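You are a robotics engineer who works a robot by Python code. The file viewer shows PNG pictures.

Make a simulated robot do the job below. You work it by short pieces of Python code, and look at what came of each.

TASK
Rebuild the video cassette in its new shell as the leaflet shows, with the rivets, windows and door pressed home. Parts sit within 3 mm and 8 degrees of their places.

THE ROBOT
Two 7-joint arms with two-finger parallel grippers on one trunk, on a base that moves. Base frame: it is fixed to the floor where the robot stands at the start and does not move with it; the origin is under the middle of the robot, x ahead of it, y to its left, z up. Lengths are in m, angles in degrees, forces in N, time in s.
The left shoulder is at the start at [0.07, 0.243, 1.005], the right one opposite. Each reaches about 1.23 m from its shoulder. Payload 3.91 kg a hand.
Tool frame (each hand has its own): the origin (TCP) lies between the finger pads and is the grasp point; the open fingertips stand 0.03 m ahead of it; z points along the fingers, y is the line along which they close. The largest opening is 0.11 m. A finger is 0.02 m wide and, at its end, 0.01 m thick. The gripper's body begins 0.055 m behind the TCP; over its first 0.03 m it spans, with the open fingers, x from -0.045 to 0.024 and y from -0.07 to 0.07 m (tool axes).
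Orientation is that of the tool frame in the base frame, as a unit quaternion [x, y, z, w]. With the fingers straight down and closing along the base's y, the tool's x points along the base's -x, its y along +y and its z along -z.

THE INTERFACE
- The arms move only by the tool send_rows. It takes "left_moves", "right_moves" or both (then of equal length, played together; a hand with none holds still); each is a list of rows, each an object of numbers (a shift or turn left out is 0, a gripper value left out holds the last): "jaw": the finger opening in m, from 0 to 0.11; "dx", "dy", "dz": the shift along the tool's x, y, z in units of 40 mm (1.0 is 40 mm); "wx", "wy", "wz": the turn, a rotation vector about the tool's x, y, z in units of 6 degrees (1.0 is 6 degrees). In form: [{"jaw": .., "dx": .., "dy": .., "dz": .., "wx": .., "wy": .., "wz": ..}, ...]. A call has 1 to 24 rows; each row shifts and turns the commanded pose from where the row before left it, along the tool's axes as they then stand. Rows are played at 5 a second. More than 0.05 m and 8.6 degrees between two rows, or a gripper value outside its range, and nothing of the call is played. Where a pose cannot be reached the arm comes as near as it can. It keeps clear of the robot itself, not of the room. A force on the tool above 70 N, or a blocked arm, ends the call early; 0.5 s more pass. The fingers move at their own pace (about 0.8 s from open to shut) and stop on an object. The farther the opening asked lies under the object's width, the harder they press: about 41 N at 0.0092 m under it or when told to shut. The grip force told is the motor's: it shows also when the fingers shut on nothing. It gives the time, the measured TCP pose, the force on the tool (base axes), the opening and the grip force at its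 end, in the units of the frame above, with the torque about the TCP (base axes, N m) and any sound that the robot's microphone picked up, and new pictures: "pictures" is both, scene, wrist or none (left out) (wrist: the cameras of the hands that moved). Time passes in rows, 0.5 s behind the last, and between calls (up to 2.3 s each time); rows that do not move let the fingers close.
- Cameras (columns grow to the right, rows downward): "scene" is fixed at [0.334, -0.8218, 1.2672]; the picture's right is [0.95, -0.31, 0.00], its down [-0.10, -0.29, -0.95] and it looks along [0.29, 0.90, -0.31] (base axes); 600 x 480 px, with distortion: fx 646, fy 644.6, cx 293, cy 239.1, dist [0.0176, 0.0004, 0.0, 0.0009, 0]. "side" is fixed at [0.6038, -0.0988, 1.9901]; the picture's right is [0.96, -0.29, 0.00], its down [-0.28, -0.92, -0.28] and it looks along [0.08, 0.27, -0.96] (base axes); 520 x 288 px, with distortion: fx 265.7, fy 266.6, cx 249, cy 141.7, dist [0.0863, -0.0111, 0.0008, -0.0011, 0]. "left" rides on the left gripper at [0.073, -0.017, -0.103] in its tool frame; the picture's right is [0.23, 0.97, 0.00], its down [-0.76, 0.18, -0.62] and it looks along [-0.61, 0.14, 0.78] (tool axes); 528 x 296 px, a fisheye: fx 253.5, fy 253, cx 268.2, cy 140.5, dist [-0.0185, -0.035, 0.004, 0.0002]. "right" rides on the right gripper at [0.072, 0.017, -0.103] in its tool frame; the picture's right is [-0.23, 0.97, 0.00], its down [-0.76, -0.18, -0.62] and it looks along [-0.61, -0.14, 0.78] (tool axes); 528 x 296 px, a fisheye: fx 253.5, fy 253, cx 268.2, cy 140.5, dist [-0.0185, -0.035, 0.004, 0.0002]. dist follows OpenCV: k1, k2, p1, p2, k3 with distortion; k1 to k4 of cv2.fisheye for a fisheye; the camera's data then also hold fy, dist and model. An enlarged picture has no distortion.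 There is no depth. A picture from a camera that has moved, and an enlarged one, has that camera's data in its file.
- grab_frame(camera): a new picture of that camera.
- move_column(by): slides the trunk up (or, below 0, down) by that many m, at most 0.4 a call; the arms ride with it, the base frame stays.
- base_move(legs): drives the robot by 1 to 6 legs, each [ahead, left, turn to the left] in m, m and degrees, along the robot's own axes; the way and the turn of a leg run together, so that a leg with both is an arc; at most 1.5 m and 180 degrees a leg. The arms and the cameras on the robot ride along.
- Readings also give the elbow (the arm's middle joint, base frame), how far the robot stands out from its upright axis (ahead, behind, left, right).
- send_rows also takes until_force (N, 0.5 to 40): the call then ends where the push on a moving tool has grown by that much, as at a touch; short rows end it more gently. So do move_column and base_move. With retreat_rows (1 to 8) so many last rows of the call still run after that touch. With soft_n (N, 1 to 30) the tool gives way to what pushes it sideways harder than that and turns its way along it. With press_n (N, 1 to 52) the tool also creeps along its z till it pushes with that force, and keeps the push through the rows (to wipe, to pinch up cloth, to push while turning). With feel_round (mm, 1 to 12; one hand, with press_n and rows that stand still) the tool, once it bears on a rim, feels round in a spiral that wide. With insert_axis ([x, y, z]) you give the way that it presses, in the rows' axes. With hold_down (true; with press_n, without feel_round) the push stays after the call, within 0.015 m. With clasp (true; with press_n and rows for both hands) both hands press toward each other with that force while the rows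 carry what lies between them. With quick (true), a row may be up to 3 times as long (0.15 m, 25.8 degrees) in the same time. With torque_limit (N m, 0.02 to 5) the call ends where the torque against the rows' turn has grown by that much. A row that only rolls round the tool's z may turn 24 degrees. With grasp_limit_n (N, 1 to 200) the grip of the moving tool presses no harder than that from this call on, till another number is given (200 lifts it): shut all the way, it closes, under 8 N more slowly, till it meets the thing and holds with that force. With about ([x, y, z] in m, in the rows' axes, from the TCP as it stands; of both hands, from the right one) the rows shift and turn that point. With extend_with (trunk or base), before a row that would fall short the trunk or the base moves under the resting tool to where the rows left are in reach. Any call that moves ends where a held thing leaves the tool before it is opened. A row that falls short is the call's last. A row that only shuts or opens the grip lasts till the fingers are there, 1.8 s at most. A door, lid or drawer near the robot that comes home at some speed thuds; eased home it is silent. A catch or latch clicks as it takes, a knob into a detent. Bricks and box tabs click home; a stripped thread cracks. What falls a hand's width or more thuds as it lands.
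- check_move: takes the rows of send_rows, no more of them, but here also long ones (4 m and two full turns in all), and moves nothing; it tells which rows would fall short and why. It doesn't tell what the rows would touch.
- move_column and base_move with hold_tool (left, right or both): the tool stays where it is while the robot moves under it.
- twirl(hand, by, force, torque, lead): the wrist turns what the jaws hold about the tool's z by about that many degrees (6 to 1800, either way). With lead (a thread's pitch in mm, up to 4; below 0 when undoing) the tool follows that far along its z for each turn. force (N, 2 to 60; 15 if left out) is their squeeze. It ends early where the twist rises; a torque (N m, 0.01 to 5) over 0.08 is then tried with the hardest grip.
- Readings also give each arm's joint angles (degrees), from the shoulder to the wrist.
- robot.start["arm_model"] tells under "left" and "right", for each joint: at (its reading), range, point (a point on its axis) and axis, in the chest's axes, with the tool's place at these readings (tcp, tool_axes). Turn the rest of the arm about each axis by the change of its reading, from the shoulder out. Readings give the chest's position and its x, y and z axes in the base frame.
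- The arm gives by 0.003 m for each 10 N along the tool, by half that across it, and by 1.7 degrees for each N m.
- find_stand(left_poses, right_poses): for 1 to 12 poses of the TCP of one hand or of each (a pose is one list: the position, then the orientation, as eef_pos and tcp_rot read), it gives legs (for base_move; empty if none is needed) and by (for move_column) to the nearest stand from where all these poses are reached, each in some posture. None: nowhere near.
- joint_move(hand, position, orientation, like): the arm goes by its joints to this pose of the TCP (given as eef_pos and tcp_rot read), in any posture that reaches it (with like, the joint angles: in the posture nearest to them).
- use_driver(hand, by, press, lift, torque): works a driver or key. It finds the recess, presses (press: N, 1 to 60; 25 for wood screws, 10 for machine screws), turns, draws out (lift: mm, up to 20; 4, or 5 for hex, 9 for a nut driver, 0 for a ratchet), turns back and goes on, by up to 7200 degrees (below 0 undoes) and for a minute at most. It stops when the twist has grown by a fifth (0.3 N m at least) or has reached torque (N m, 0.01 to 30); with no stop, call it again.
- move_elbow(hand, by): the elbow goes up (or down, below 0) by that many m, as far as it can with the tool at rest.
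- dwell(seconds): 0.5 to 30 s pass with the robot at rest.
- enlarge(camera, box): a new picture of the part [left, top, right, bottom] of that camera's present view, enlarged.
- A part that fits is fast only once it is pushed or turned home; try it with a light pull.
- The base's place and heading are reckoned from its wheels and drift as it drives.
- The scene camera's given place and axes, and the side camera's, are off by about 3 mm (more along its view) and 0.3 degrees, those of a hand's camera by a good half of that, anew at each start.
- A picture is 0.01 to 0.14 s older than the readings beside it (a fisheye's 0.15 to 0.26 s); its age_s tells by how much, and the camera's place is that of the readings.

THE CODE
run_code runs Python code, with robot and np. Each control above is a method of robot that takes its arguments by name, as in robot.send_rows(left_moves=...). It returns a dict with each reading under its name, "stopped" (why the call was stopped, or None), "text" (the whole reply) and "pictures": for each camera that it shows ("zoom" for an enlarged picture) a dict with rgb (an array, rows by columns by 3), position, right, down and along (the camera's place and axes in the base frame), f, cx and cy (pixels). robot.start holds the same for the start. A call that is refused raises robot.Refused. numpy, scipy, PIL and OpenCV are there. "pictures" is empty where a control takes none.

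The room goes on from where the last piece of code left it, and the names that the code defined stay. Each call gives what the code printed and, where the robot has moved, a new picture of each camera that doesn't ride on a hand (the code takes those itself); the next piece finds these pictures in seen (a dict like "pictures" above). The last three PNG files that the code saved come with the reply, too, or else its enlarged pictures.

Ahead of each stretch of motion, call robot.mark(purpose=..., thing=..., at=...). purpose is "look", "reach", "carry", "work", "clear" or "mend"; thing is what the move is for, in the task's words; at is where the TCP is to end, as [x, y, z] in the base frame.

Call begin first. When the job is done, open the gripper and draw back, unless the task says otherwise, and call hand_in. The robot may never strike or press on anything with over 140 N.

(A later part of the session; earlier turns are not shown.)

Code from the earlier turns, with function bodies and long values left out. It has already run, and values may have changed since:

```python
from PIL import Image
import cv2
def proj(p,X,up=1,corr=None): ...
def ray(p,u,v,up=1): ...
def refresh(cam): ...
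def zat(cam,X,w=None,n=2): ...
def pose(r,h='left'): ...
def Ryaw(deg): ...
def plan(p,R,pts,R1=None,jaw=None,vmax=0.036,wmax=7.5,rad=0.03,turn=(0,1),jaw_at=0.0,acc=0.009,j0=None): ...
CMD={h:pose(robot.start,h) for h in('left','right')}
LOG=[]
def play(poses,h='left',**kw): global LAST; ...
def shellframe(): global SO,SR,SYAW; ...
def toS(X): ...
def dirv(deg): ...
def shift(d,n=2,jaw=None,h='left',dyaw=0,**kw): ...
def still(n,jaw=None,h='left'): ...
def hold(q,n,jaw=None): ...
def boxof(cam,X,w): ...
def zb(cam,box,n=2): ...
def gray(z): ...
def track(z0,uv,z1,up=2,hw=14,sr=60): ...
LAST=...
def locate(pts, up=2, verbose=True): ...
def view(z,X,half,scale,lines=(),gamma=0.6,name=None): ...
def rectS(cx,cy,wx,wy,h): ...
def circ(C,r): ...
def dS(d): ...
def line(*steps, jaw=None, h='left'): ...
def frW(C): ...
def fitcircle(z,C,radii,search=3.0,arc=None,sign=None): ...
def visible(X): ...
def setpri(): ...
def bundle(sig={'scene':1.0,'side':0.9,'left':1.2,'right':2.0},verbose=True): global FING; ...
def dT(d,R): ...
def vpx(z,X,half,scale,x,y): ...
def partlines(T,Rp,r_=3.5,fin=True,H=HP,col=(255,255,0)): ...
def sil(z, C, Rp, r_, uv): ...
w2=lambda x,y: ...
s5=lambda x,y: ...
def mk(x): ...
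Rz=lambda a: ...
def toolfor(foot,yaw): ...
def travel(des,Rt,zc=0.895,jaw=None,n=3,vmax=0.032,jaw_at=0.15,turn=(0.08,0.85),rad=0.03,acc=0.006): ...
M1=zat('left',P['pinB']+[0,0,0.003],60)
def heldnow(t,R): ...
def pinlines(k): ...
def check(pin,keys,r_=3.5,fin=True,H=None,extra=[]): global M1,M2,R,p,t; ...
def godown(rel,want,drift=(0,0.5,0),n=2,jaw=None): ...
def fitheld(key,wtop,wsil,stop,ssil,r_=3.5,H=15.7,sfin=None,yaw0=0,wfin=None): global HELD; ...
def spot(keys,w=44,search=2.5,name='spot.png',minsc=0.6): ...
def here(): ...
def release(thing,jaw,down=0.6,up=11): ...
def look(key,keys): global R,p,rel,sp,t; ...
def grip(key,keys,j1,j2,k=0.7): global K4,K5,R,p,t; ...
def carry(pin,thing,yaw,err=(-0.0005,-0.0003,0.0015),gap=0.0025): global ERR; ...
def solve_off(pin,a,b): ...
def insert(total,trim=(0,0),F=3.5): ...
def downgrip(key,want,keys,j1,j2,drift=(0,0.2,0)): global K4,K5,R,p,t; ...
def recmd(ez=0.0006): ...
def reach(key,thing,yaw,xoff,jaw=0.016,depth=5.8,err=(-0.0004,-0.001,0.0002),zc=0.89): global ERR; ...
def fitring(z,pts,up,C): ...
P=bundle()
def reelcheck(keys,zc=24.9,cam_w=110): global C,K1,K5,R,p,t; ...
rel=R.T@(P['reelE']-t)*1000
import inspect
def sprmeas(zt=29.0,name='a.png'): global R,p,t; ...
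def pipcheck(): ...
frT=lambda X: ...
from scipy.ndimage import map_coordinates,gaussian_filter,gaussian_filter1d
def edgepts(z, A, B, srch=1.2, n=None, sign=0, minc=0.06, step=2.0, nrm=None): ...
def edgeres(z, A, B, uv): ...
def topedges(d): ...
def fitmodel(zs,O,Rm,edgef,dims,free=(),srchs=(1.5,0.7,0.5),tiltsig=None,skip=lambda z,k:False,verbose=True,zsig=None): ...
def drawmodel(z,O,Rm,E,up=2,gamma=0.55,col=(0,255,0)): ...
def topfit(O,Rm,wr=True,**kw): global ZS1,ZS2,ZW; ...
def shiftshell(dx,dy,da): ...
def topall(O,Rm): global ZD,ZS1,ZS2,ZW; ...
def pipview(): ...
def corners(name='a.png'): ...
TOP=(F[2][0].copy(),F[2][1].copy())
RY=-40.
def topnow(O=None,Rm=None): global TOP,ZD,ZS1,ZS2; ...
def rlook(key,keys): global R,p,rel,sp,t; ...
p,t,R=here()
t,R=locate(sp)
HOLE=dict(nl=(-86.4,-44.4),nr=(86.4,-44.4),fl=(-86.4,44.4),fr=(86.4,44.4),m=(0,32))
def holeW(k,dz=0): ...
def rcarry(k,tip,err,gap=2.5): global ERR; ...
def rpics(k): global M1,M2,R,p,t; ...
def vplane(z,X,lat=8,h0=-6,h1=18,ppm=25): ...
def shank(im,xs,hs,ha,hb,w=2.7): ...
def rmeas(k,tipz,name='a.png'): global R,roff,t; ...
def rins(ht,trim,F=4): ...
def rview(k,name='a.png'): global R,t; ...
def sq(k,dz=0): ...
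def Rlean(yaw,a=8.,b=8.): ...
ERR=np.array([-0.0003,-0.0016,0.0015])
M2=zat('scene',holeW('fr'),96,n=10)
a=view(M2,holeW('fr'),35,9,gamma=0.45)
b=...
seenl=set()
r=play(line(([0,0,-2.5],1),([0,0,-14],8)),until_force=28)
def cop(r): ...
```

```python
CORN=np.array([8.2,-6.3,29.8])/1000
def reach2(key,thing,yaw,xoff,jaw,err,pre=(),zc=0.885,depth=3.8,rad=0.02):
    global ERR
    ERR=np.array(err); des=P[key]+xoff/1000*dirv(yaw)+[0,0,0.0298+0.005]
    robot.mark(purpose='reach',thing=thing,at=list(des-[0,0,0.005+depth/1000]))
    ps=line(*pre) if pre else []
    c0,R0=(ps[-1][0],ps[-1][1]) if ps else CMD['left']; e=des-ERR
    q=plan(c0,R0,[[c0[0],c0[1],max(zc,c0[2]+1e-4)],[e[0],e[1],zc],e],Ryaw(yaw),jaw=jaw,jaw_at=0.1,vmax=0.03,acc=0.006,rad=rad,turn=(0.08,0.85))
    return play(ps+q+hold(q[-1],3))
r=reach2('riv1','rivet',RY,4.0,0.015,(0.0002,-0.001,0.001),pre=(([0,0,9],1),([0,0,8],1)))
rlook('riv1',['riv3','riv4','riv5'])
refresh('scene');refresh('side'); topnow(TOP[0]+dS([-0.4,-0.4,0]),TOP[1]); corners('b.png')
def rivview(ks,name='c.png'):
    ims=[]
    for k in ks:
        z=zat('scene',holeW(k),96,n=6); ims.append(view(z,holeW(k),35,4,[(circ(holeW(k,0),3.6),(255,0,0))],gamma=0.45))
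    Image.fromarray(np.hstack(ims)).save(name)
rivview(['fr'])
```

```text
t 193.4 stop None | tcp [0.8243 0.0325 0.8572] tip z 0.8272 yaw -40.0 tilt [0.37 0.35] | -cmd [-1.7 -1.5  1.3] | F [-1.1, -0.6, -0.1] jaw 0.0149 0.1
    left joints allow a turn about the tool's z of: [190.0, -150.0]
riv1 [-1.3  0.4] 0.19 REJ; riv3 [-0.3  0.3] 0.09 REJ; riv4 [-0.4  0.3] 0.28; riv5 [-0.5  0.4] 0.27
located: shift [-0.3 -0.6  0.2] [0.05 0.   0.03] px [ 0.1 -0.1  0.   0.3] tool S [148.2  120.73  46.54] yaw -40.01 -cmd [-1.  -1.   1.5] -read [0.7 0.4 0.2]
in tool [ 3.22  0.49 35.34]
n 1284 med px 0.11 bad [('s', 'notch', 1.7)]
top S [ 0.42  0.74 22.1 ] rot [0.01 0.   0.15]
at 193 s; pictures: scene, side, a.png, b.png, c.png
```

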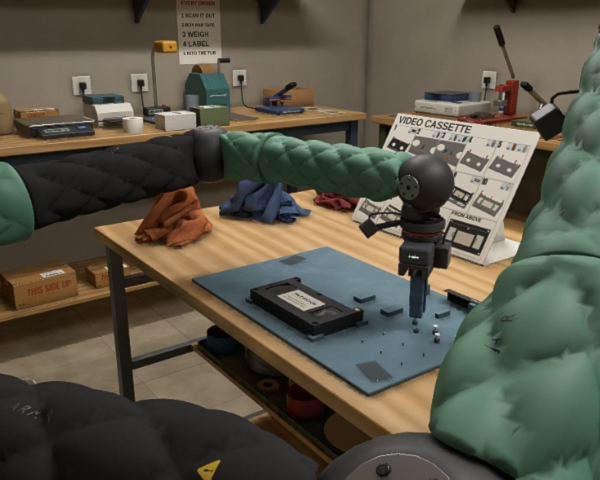

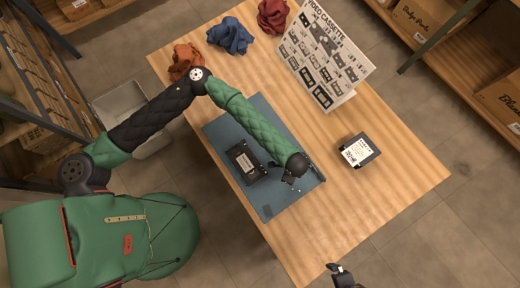

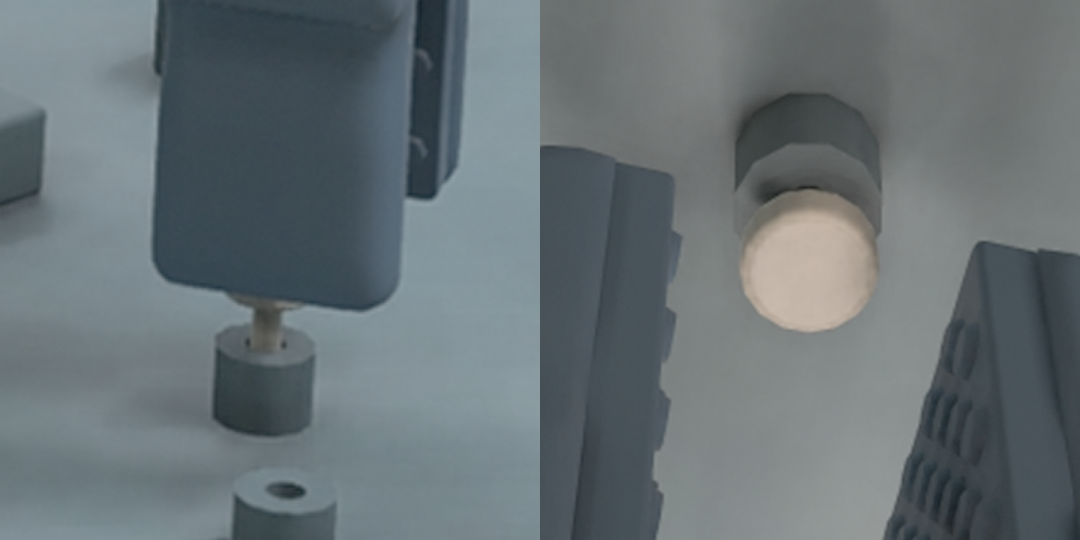

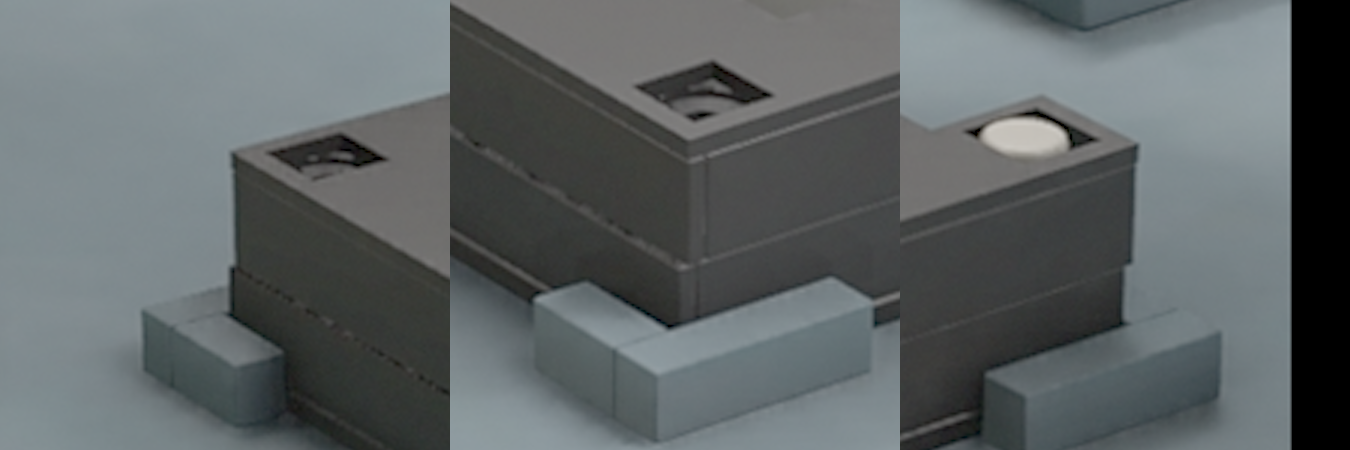

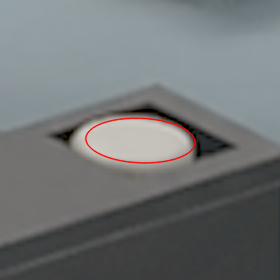

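```python
def rgrip(key,keys,drift=(0,0.2,0),x=4.3):
    global p,t,R,rel
    d=dT([rel[0]-x,rel[1]*0.9,0],R)-SR.T@np.array(drift,float); d[2]=0; dz=-(rel[2]-26.0)
    r=play(line((d+[0,0,-1.5],1),([0,0,(dz+1.5)*0.8],2,0.012),([0,0,(dz+1.5)*0.2],1),([0,0,0],1,0.010),([0,0,0],2,0.003)))
    p,t,R=here()
    if keys:
        sp=spot(keys,minsc=0.5,name=None)
        if sp: t,R=locate(sp)
    rel=R.T@(P[key]-t)*1000; print('in tool',rel.round(2))
    z=zat('scene',P[key],96); z2=zat('left',P[key],56)
    Image.fromarray(np.hstack([view(z,P[key],90,3),view(z2,P[key],200,1.35)])).save('a.png')
rgrip('riv1',['riv4','riv5'])
```

```text
t 196.0 stop None | tcp [0.8259 0.0323 0.8488] tip z 0.8188 yaw -40.0 tilt [0.63 0.38] | -cmd [-1.2 -1.1  2.2] | F [-0.3, 0.7, 1.9] jaw 0.0066 13.9
    left joints allow a turn about the tool's z of: [190.0, -150.0]
riv4 [-0.1  0.4] 0.28; riv5 [-2.4  1.7] 0.06 REJ
located: shift [-0.9 -0.3  0.6] [-0.07  0.03 -0.01] px [-0.1  0.1] tool S [149.44 121.79  37.92] yaw -39.99 -cmd [-0.7 -1.3  2.3] -read [ 0.5 -0.2  0. ]
in tool [ 4.86  0.2  26.71]
at 196 s; pictures: scene, side, a.png
```

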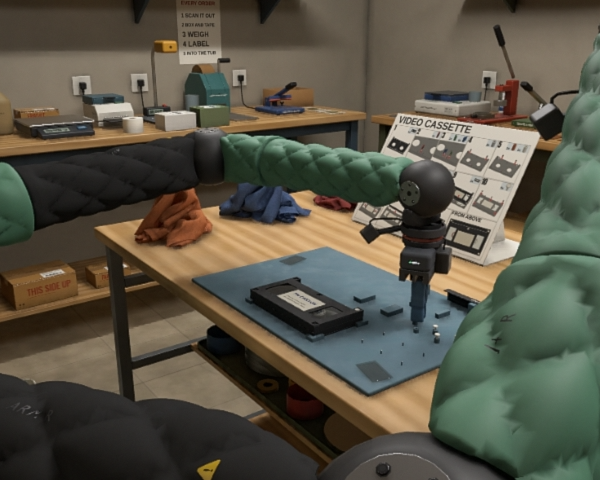

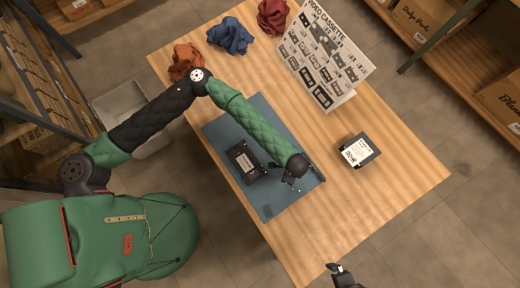

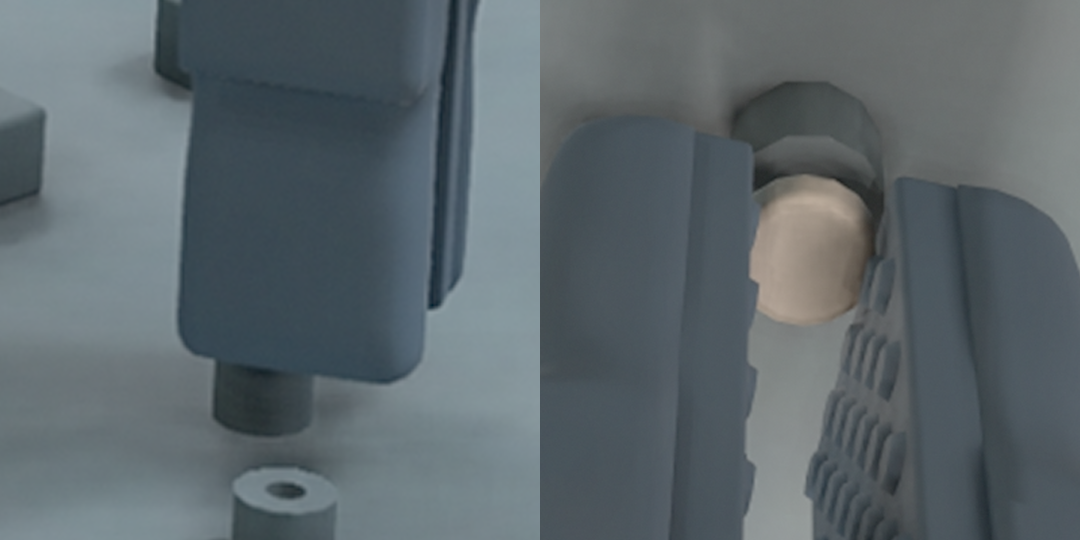

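```python
r=rcarry('nl',(5.6,0,40.0),(0.0,-0.0018,0.0015),gap=2.5)
rpics('nl')
src=inspect.getsource(rmeas).replace('[1.7]','[1.9]').replace('circ(Xh,1.7)','circ(Xh,1.9)'); exec(src); RD=2.7
ht=rmeas('nl',40.0)
```

```text
t 199.9 stop None | tcp [0.6006 0.2036 0.8743] tip z 0.8443 yaw -40.0 tilt [0.63 0.38] | -cmd [-1.  -0.8  0.3] | F [-0.4, 0.0, 0.2] jaw 0.0066 15.1
    left joints allow a turn about the tool's z of: [200.0, -140.0]
located: shift [-1.5  0.3 -0.8] [0.1  0.01 0.06] px [-0.1 -0. ] tool S [-81.79 -41.22  63.71] yaw -40.04 -cmd [-0.5 -1.3  0.6] -read [ 0.5 -0.4  0.3]
hole score 0.55 lat [-1.44  0.02] shank - hole (shell) [ 1.26 -0.76  0.  ] tip height 1.6 tip in tool [ 4.39 -1.82 39.96]
at 200 s; pictures: scene, side, a.png
```

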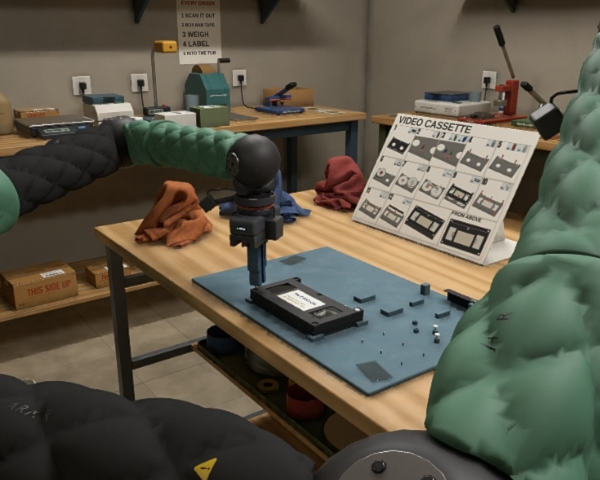

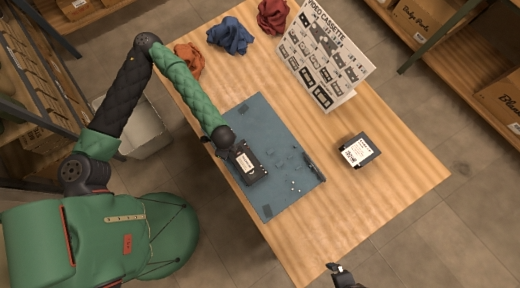

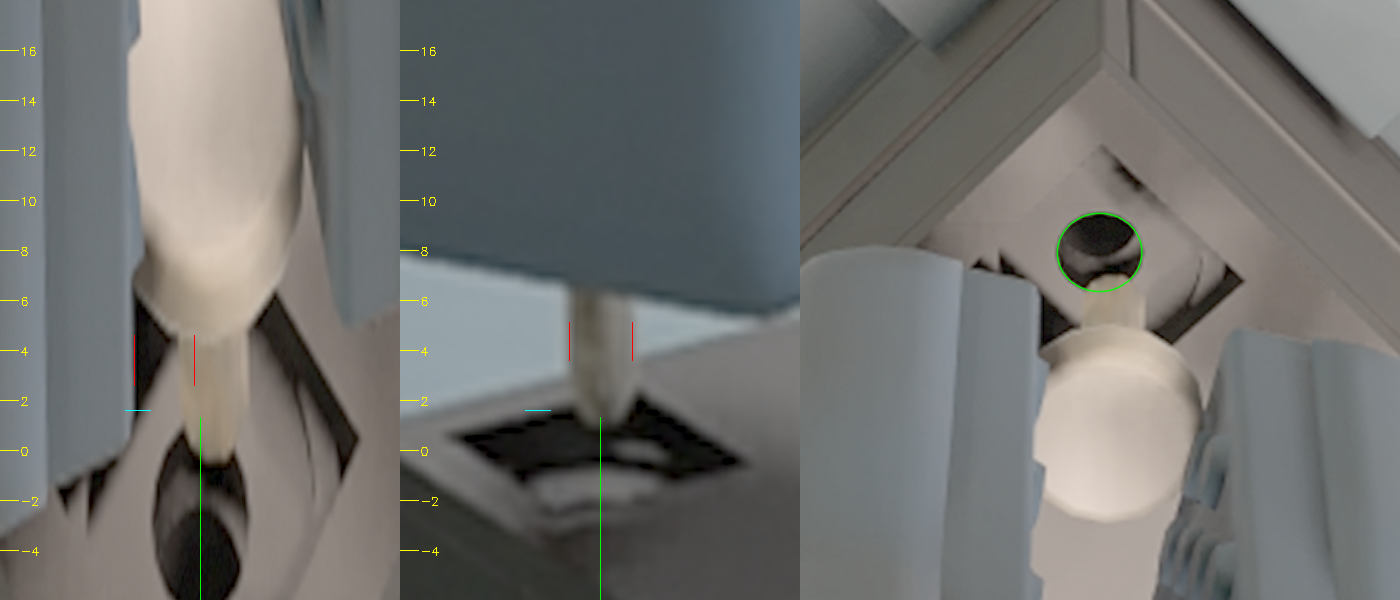

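```python
def latoff(k,a,b):
    N=[vplane(z,holeW(k),lat=0.1,h0=0,h1=0.1)[1][:2] for z in (M1,M2)]
    w=np.linalg.solve(np.array(N),[a,b]); s=SR.T@np.r_[w,0]; print('offset shell',s.round(2)); return s
s=latoff('nl',0.6,0.3)
r=rins(1.3,(-s[0]*0.9,-s[1]*0.9-0.1))
rview('nl')
```

```text
offset shell [-0.31  0.55  0.  ]
t 202.1 stop None | tcp [0.6002 0.2023 0.8642] tip z 0.8342 yaw -40.0 tilt [0.63 0.38] | -cmd [-0.9 -1.7  1. ] | F [-0.1, 0.5, -0.3] jaw 0.0066 14.9
    left joints allow a turn about the tool's z of: [200.0, -140.0]
fingertips over face 1.47
at 202 s; pictures: scene, side, a.png
```

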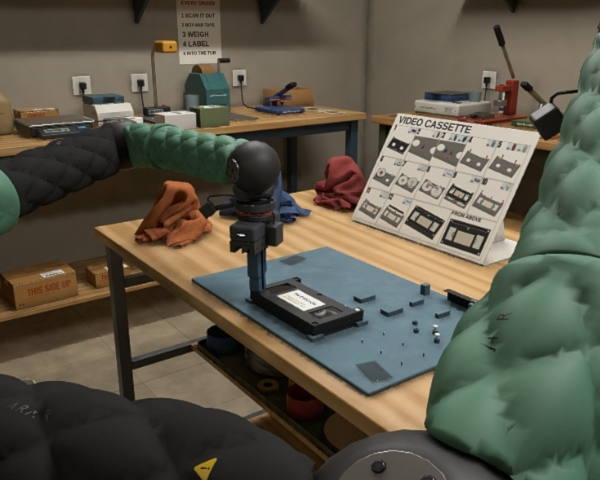

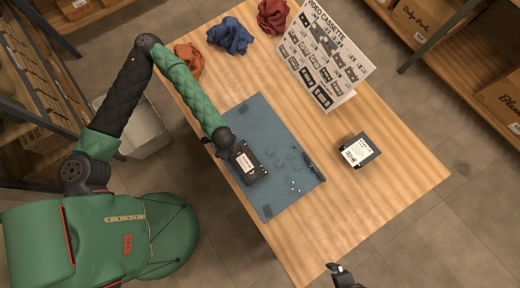

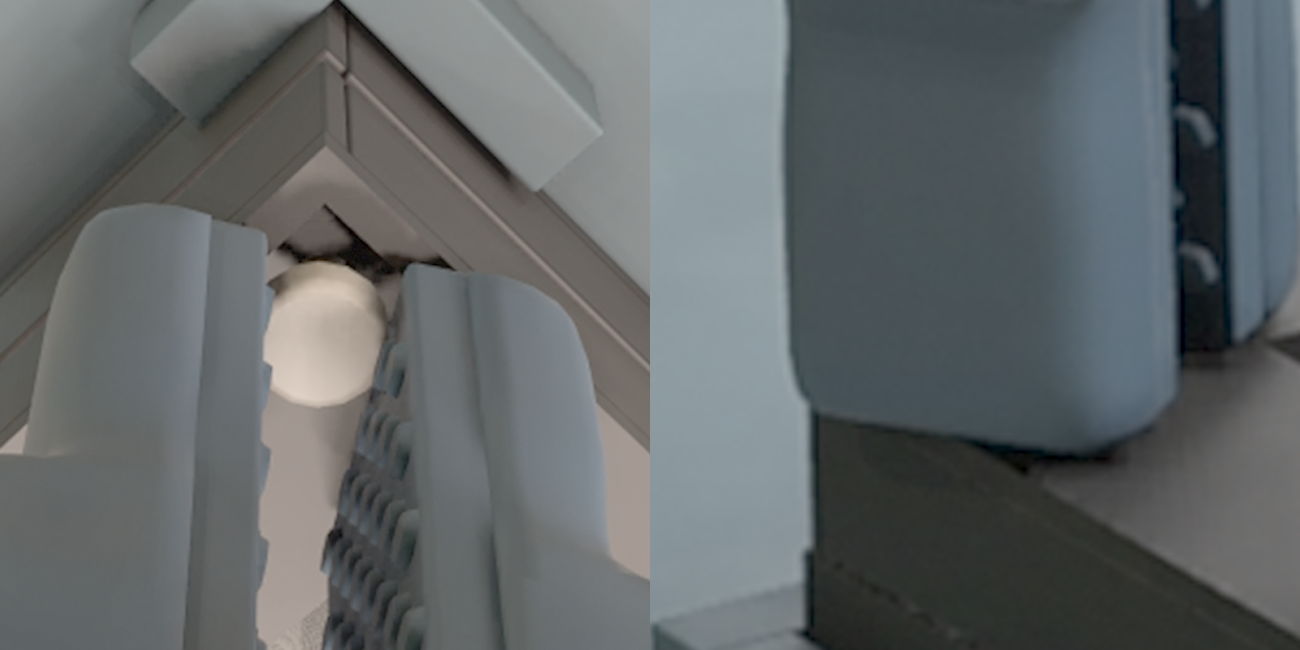

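```python
def rrelease():
    robot.mark(purpose='clear',thing='rivet',at=list(CMD['left'][0]+[0,0,0.01]))
    return play(line(([0,0,0],2,0.015),([0,0,4],1)))
def rlook2(key,keys=()):
    global p,t,R,rel
    p,t,R=here(); pts=[]; ims=[]
    for k in [key]+list(keys):
        C=P[k]+[0,0,0.0003-0.00125]; z=zat('left',C,44,n=2); a=np.asarray(z['rgb'],float); m=((a[...,0]-a[...,2])/(a.sum(-1)/3+10)>0.12).astype(np.uint8)
        m=cv2.morphologyEx(m,cv2.MORPH_OPEN,cv2.getStructuringElement(cv2.MORPH_ELLIPSE,(45,45)))
        n,lab,st,ce=cv2.connectedComponentsWithStats(m); u=proj(z,C)[0]
        if n<2: continue
        i=1+np.argmin(np.linalg.norm(ce[1:]-u,axis=1)); ppm=z['f']/np.linalg.norm(C-z['position'])/1000; ar=st[i,4]/ppm**2
        print(k,'area %.1f'%ar,((ce[i]-u)/ppm).round(2))
        if 45<ar<75 and np.linalg.norm(ce[i]-u)<3.5*ppm: pts.append((z,C,*((ce[i]+0.5)*2-0.5)))
        im=(np.clip(a/255,0,1)**0.6*255).astype(np.uint8).copy(); cv2.drawContours(im,cv2.findContours((lab==i).astype(np.uint8),cv2.RETR_EXTERNAL,cv2.CHAIN_APPROX_NONE)[0],-1,(0,255,0),1); ims.append(im)
    t,R=locate(pts); rel=R.T@(P[key]-t)*1000; print('in tool',rel.round(2)); Image.fromarray(np.hstack(ims)).save('a.png')
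r=rrelease()
r=reach2('riv3','rivet',RY,4.3,0.015,(-0.0005,-0.001,0.0012))
rlook2('riv3',['riv5'])
refresh('scene');refresh('side'); topnow(); rivview(['fr','nl'])
```

```text
t 203.9 stop None | tcp [0.5998 0.2021 0.8667] tip z 0.8367 yaw -40.0 tilt [0.41 0.46] | -cmd [-1.3 -1.9 -0.5] | F [0.4, 0.0, 0.6] jaw 0.0154 0.0
    left joints allow a turn about the tool's z of: [200.0, -140.0]
t 207.8 stop None | tcp [ 0.8385 -0.0088  0.8569] tip z 0.8269 yaw -40.0 tilt [0.41 0.46] | -cmd [-1.5 -0.7  1.2] | F [-1.4, 0.0, -0.1] jaw 0.0154 0.1
    left joints allow a turn about the tool's z of: [190.0, -150.0]
riv3 area 54.0 [ 0.16 -0.4 ]
riv5 area 321.7 [-16.51  12.81]
located: shift [-1.3  0.4  0.2] [0.02 0.07 0.06] px [-0.   0.1] tool S [192.96 121.85  46.21] yaw -40.05 -cmd [-0.4 -1.3  1.4] -read [ 1.1 -0.6  0.2]
in tool [ 4.63 -0.24 35.02]
n 1293 med px 0.11 bad [('s', 'notch', 1.6)]
top S [ 0.56  0.59 22.14] rot [0.01 0.   0.21]
at 208 s; pictures: scene, side, a.png, c.png
```

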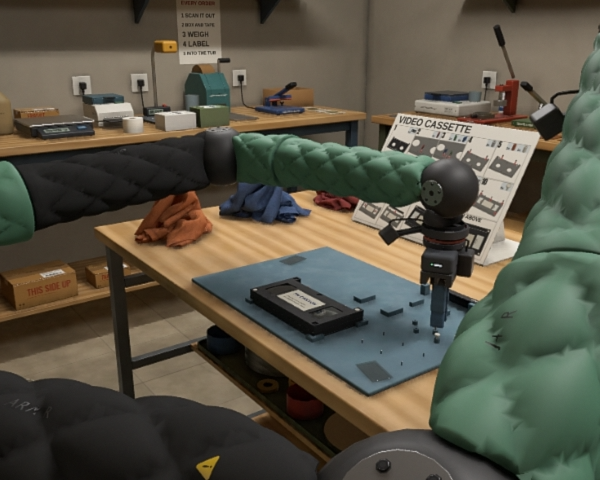

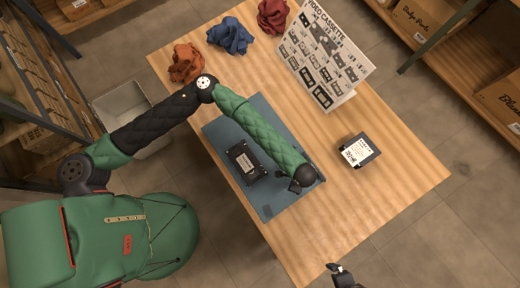

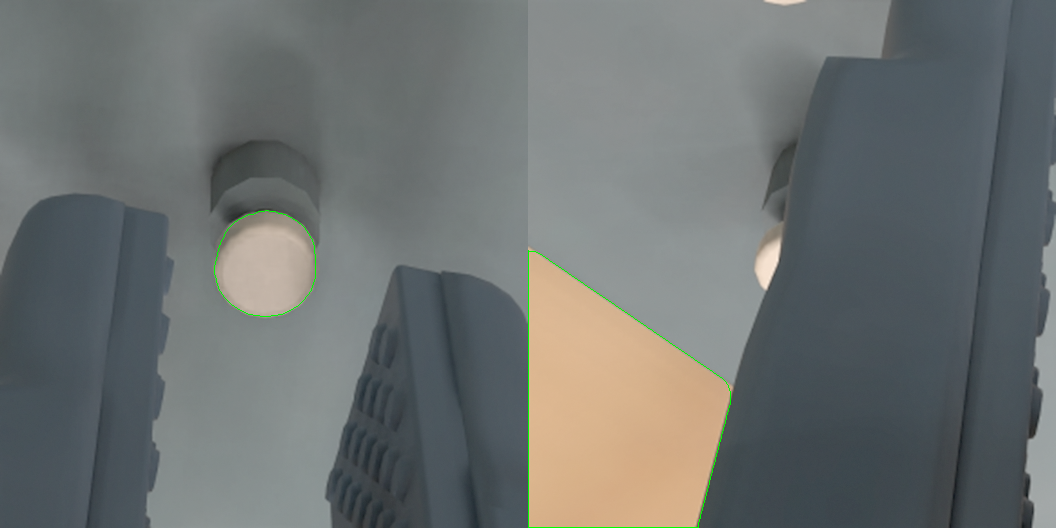

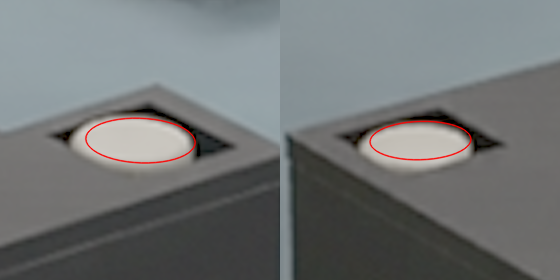

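```python
rgrip('riv3',[],drift=(0.3,0.4,0))
def headintool(name=None):
    # head's silhouette centre, along the tool's x, for a head between the pads
    C=t+R@np.array([4.6,0,27.6])/1000; z=zat('left',C,44,n=2); a=np.asarray(z['rgb'],float); m=((a[...,0]-a[...,2])/(a.sum(-1)/3+10)>0.12).astype(np.uint8)
    m=cv2.morphologyEx(m,cv2.MORPH_OPEN,cv2.getStructuringElement(cv2.MORPH_ELLIPSE,(45,45))); n,lab,st,ce=cv2.connectedComponentsWithStats(m); u=proj(z,C)[0]
    i=1+np.argmin(np.linalg.norm(ce[1:]-u,axis=1)); o_,d_=ray(z,*ce[i]); o_=R.T@(o_-t); d_=R.T@d_; X=(o_+d_*(0.0276-o_[2])/d_[2])*1000; print('head in tool',X.round(2)); return X
hx=headintool()
assert 0.006<LAST['left_grip_width']<0.0085 and abs(hx[0]-4.6)<2.5
r=rcarry('fl',(hx[0],0,40.0),(-0.0003,-0.0013,0.0008),gap=2.2)
def shank(im,xs,hs,ha,hb,w=2.7):
    g=im[(hs>ha)&(hs<hb)].mean(0); v=gaussian_filter1d(g[:,1]-g[:,2]+0.25*g[:,0],1.5) if True else 0
    gr=np.gradient(v); best=None
    for ww in np.arange(w-0.3,w+0.31,0.1):
        cs=np.arange(-2.5,2.5,0.02); sc=np.sqrt(np.clip(np.interp(cs-ww/2,xs,gr),0,None))+np.sqrt(np.clip(-np.interp(cs+ww/2,xs,gr),0,None))
        if best is None or sc.max()>best[0]: best=(sc.max(),cs[sc.argmax()],ww)
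    return best[1:]
src=src.replace('(ht+1.0,ht+3.0)','(ht+0.3,ht+2.0)'); exec(src)
rpics('fl'); ht=rmeas('fl',40.0,'b.png')
```

```text
t 210.3 stop None | tcp [ 0.8394 -0.0091  0.8496] tip z 0.8196 yaw -40.0 tilt [0.29 0.14] | -cmd [ 0.1 -0.7  2.9] | F [-0.5, -0.7, 2.0] jaw 0.0064 16.3
    left joints allow a turn about the tool's z of: [190.0, -150.0]
in tool [ 4.64  0.02 27.12]
head in tool [ 4.05  0.26 27.6 ]
t 215.0 stop None | tcp [0.6846 0.2297 0.8768] tip z 0.8468 yaw -40.0 tilt [0.51 0.06] | -cmd [-0.5 -2.2  2.3] | F [0.5, -0.8, 0.4] jaw 0.0064 16.2
    left joints allow a turn about the tool's z of: [190.0, -150.0]
located: shift [-1.8 -0.8 -0.1] [-0.07 -0.01 -0.  ] px [-0.1 -0.2] tool S [-81.92  46.47  65.61] yaw -40.01 -cmd [-0.5 -2.   2.1] -read [ 0.   0.1 -0.3]
hole score 0.61 lat [0.2 1.2] shank - hole (shell) [0.66 1.   0.  ] tip height 3.5 tip in tool [ 3.49  0.91 39.99]
at 215 s; pictures: scene, side, a.png, b.png
```

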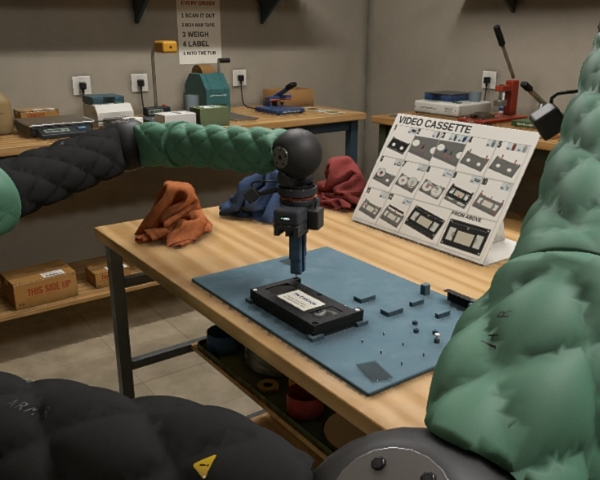

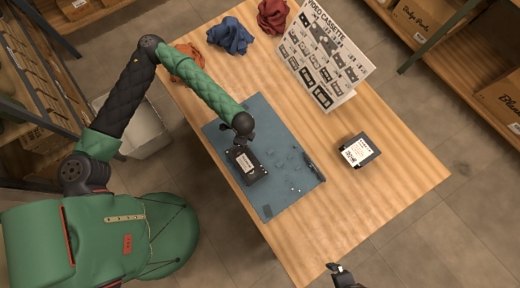

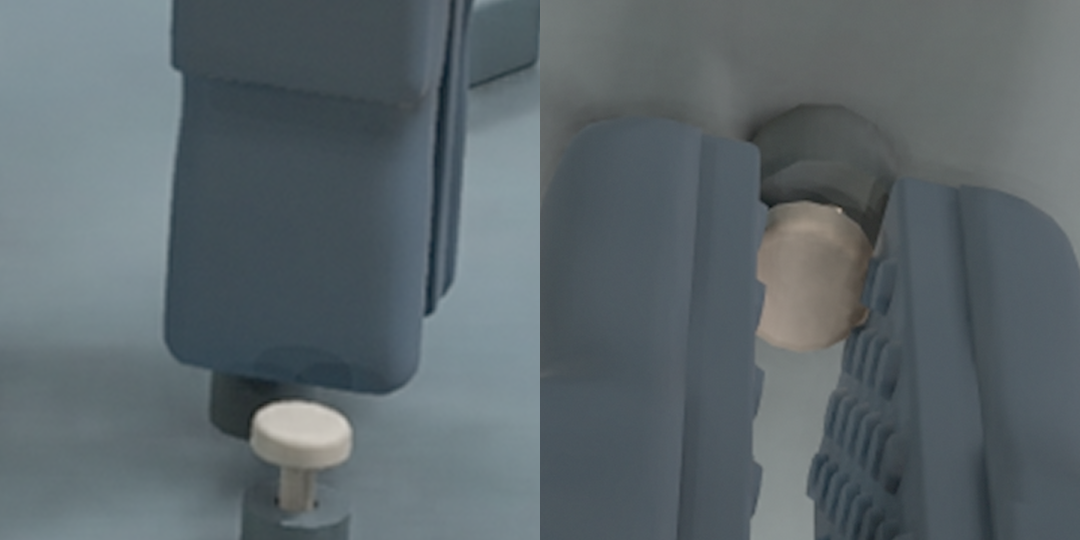

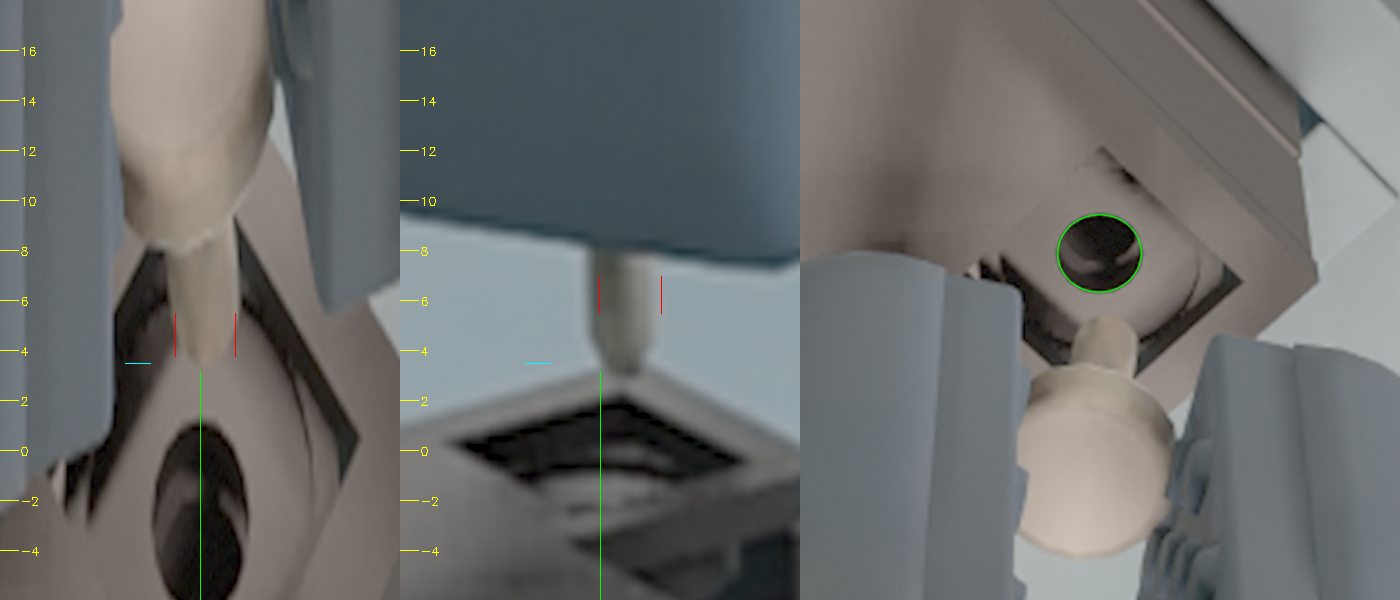

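```python
s=latoff('fl',0.3,1.1)
r=rins(3.0,(-s[0]*0.9,-s[1]*0.9))
rview('fl')
```

```text
offset shell [0.51 0.99 0.  ]
t 217.2 stop None | tcp [0.6839 0.2304 0.8636] tip z 0.8336 yaw -40.0 tilt [0.51 0.06] | -cmd [-0.2 -1.6  1.6] | F [0.4, 0.6, 0.6] jaw 0.0064 16.8
    left joints allow a turn about the tool's z of: [190.0, -150.0]
fingertips over face 0.57
at 217 s; pictures: scene, side, a.png
```

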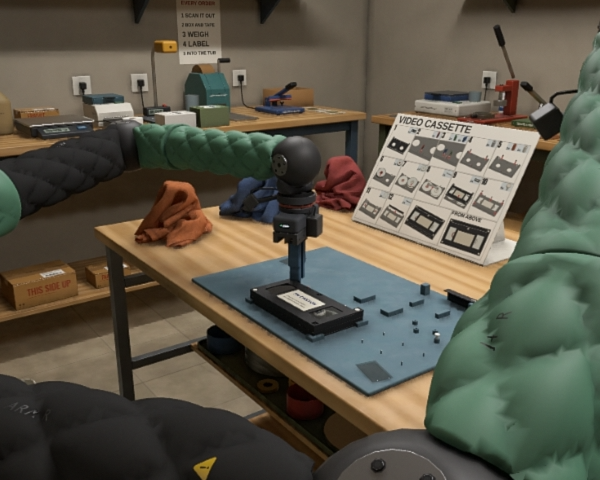

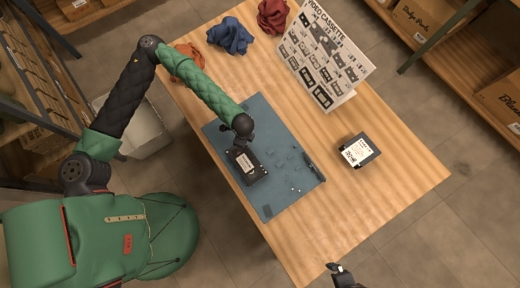

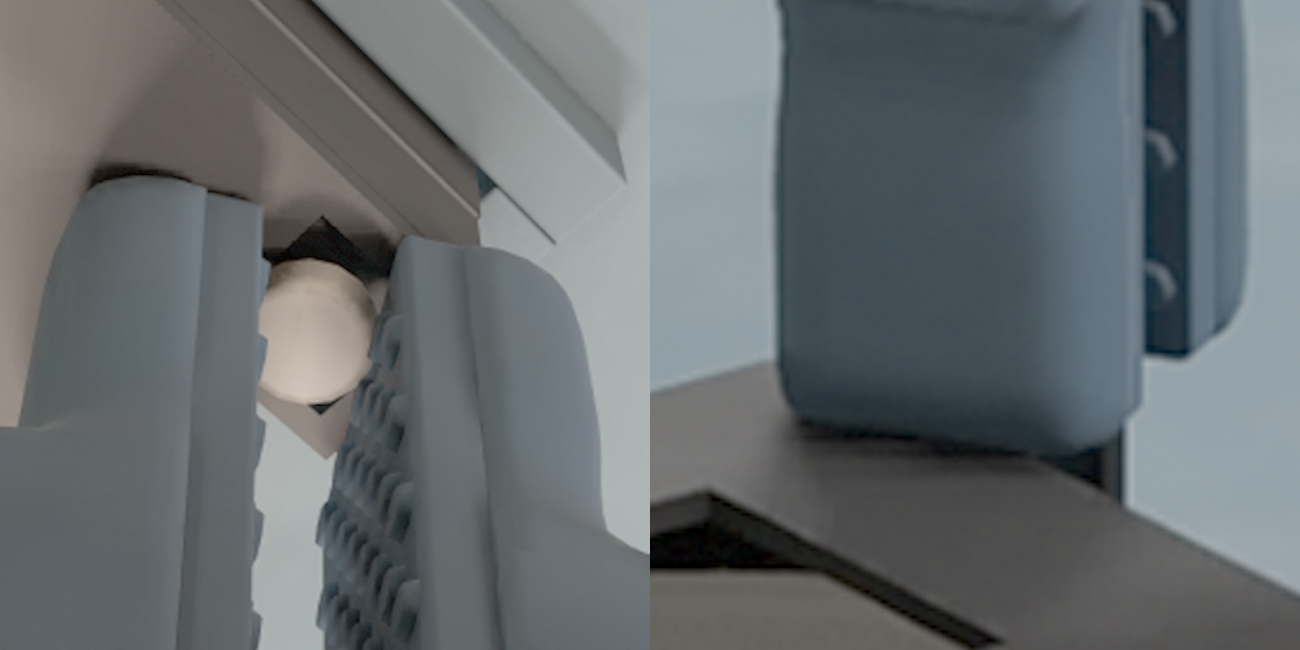

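```python
r=rrelease()
r=reach2('riv4','rivet',RY,4.3,0.015,(-0.0005,-0.0012,0.0013))
rlook2('riv4',[])
refresh('scene');refresh('side'); topnow(); rivview(['fr','nl','fl'])
```

```text
t 218.4 stop None | tcp [0.683  0.2291 0.8666] tip z 0.8366 yaw -40.0 tilt [0.4 0.1] | -cmd [-1.1 -2.9  0.6] | F [0.0, 0.3, -0.3] jaw 0.0145 0.2
    left joints allow a turn about the tool's z of: [190.0, -150.0]
t 222.7 stop None | tcp [ 0.8258 -0.0371  0.8575] tip z 0.8275 yaw -40.0 tilt [0.33 0.24] | -cmd [-1.8 -2.3  1.9] | F [-0.1, 0.8, -0.7] jaw 0.0145 0.1
    left joints allow a turn about the tool's z of: [190.0, -140.0]
riv4 area 54.5 [-0.71  0.05]
located: shift [-1.3 -0.1  0.1] [0.02 0.01 0.03] px [0.3 0. ] tool S [214.47 101.89  46.59] yaw -40.03 -cmd [-0.5 -1.2  1.9] -read [ 1.3  1.2 -0. ]
in tool [ 4.36 -0.3  35.39]
n 1283 med px 0.11 bad [('s', 'notch', 1.7)]
top S [ 0.31  0.18 22.09] rot [0.   0.01 0.2 ]
at 223 s; pictures: scene, side, a.png, c.png
```

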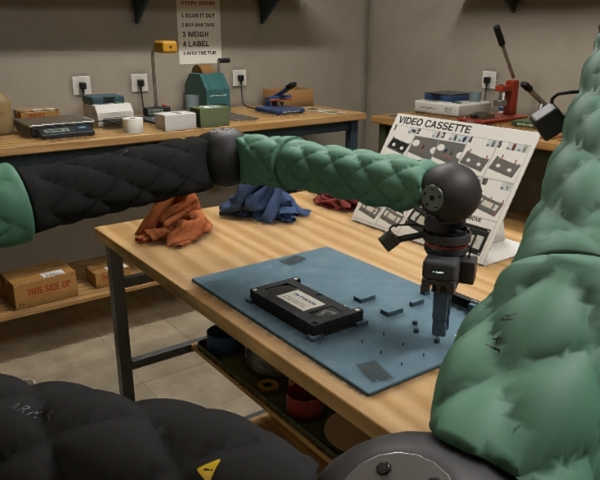

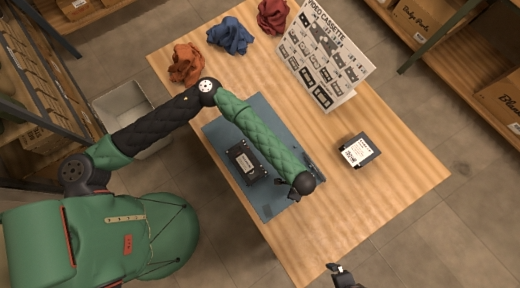

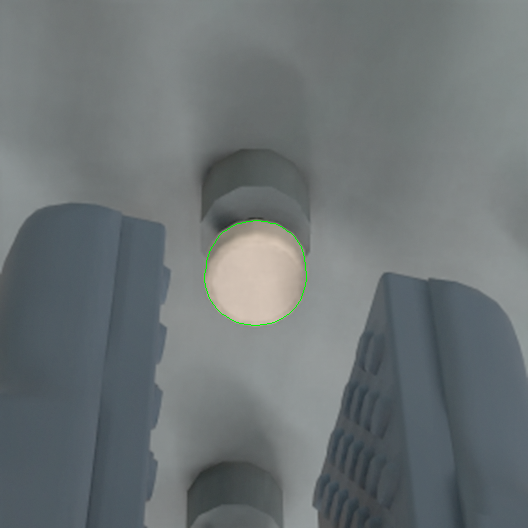

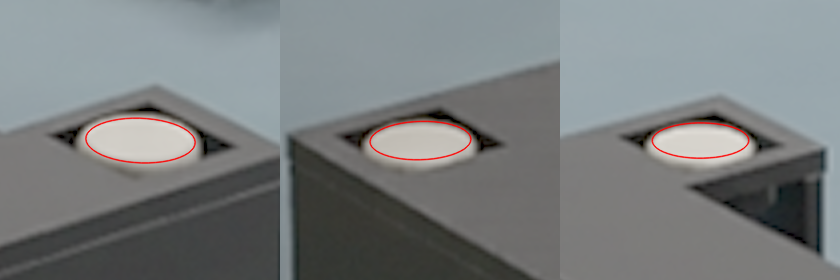

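```python
rel=rel+[0,0,0.3]
rgrip('riv4',[],drift=(0.2,0.2,0))
hx=headintool()
assert 0.006<LAST['left_grip_width']<0.0085 and abs(hx[0]-4.6)<2.5
r=rcarry('m',(hx[0],0,39.9),(-0.0003,-0.0018,0.0015),gap=2.2)
rpics('m'); ht=rmeas('m',39.9,'b.png')
```

```text
t 224.5 stop None | tcp [ 0.8262 -0.0359  0.8479] tip z 0.8179 yaw -39.9 tilt [0.41 0.46] | -cmd [-0.9 -0.8  2. ] | F [2.2, 1.9, 1.7] jaw 0.0063 27.2
    left joints allow a turn about the tool's z of: [190.0, -140.0]
in tool [ 3.83  0.13 25.67]
head in tool [ 3.06 -0.57 27.6 ]
t 228.0 stop None | tcp [0.6977 0.1452 0.8728] tip z 0.8428 yaw -39.9 tilt [0.37 0.35] | -cmd [-0.8 -1.9 -0.8] | F [0.1, -0.3, 0.3] jaw 0.0063 27.2
    left joints allow a turn about the tool's z of: [200.0, -140.0]
located: shift [ 0.5  0.1 -0.7] [ 0.01 -0.04  0.1 ] px [-0. -0.] tool S [ 2.57 32.95 62.13] yaw -39.97 -cmd [-1.2 -1.9 -0.6] -read [-0.4 -0.   0.2]
hole score 0.48 lat [-1.12 -2.06] shank - hole (shell) [-0.53 -2.2   0.  ] tip height 0.1 tip in tool [ 4.06 -1.28 39.89]
at 228 s; pictures: scene, side, a.png, b.png
```

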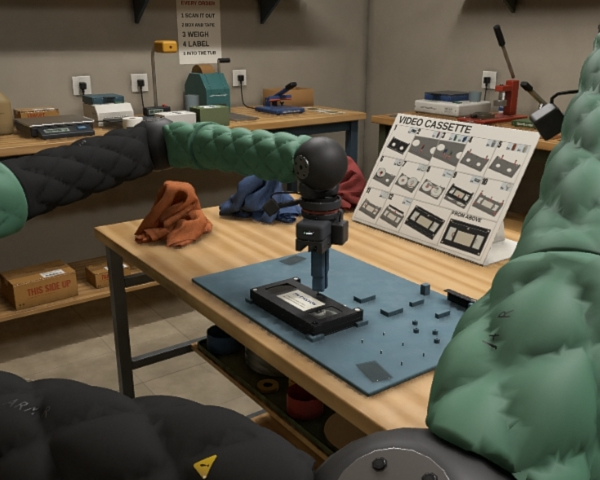

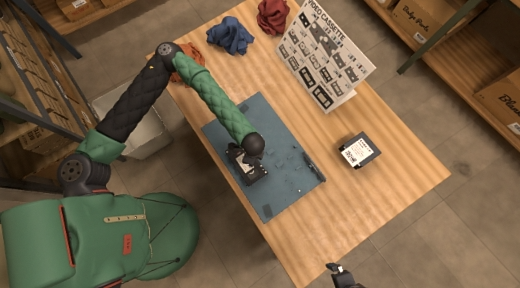

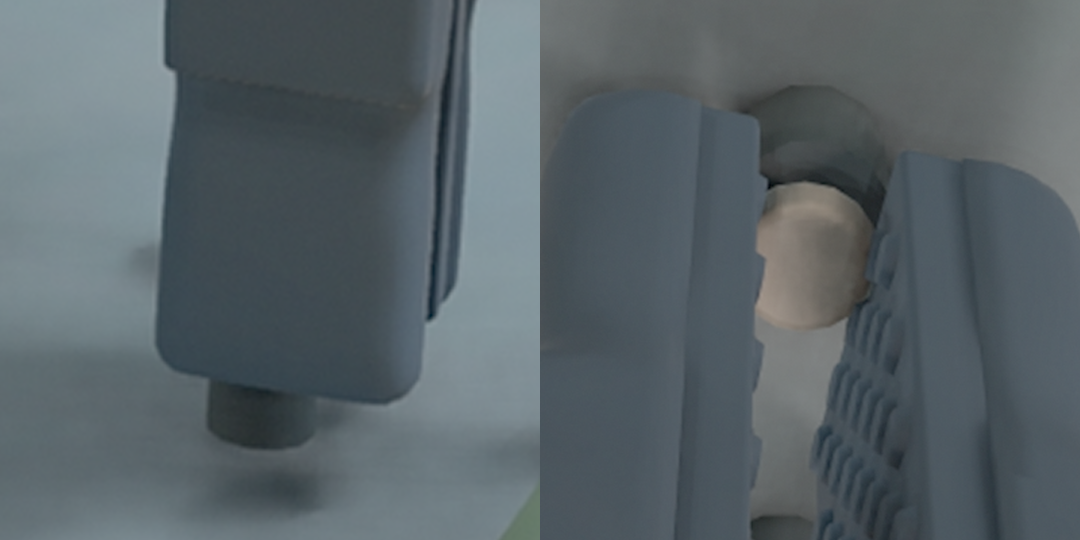

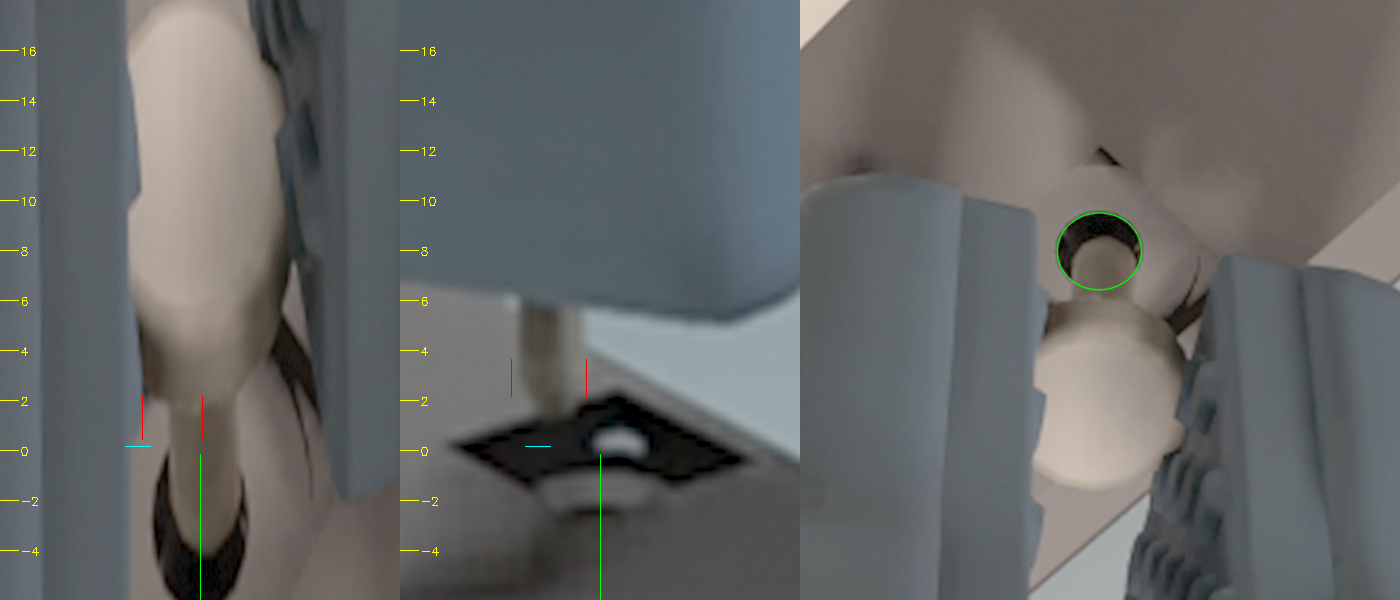

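```python
s=latoff('m',0.2,-1.95)
r=play(line(([-s[0]*0.95,-s[1]*0.95,-0.6],2),([0,0,-3.3],3),([0,0,-5.9],4),([0,0,0],1)),until_force=4)
rview('m')
```

```text
offset shell [-1.5  -1.31  0.  ]
t 230.4 stop None | tcp [0.6976 0.1451 0.8653] tip z 0.8353 yaw -39.9 tilt [0.37 0.35] | -cmd [-2.5 -1.   1.5] | F [-1.9, -0.3, 0.4] jaw 0.0063 27.8
    left joints allow a turn about the tool's z of: [200.0, -140.0]
fingertips over face 1.88
at 230 s; pictures: scene, side, a.png
```

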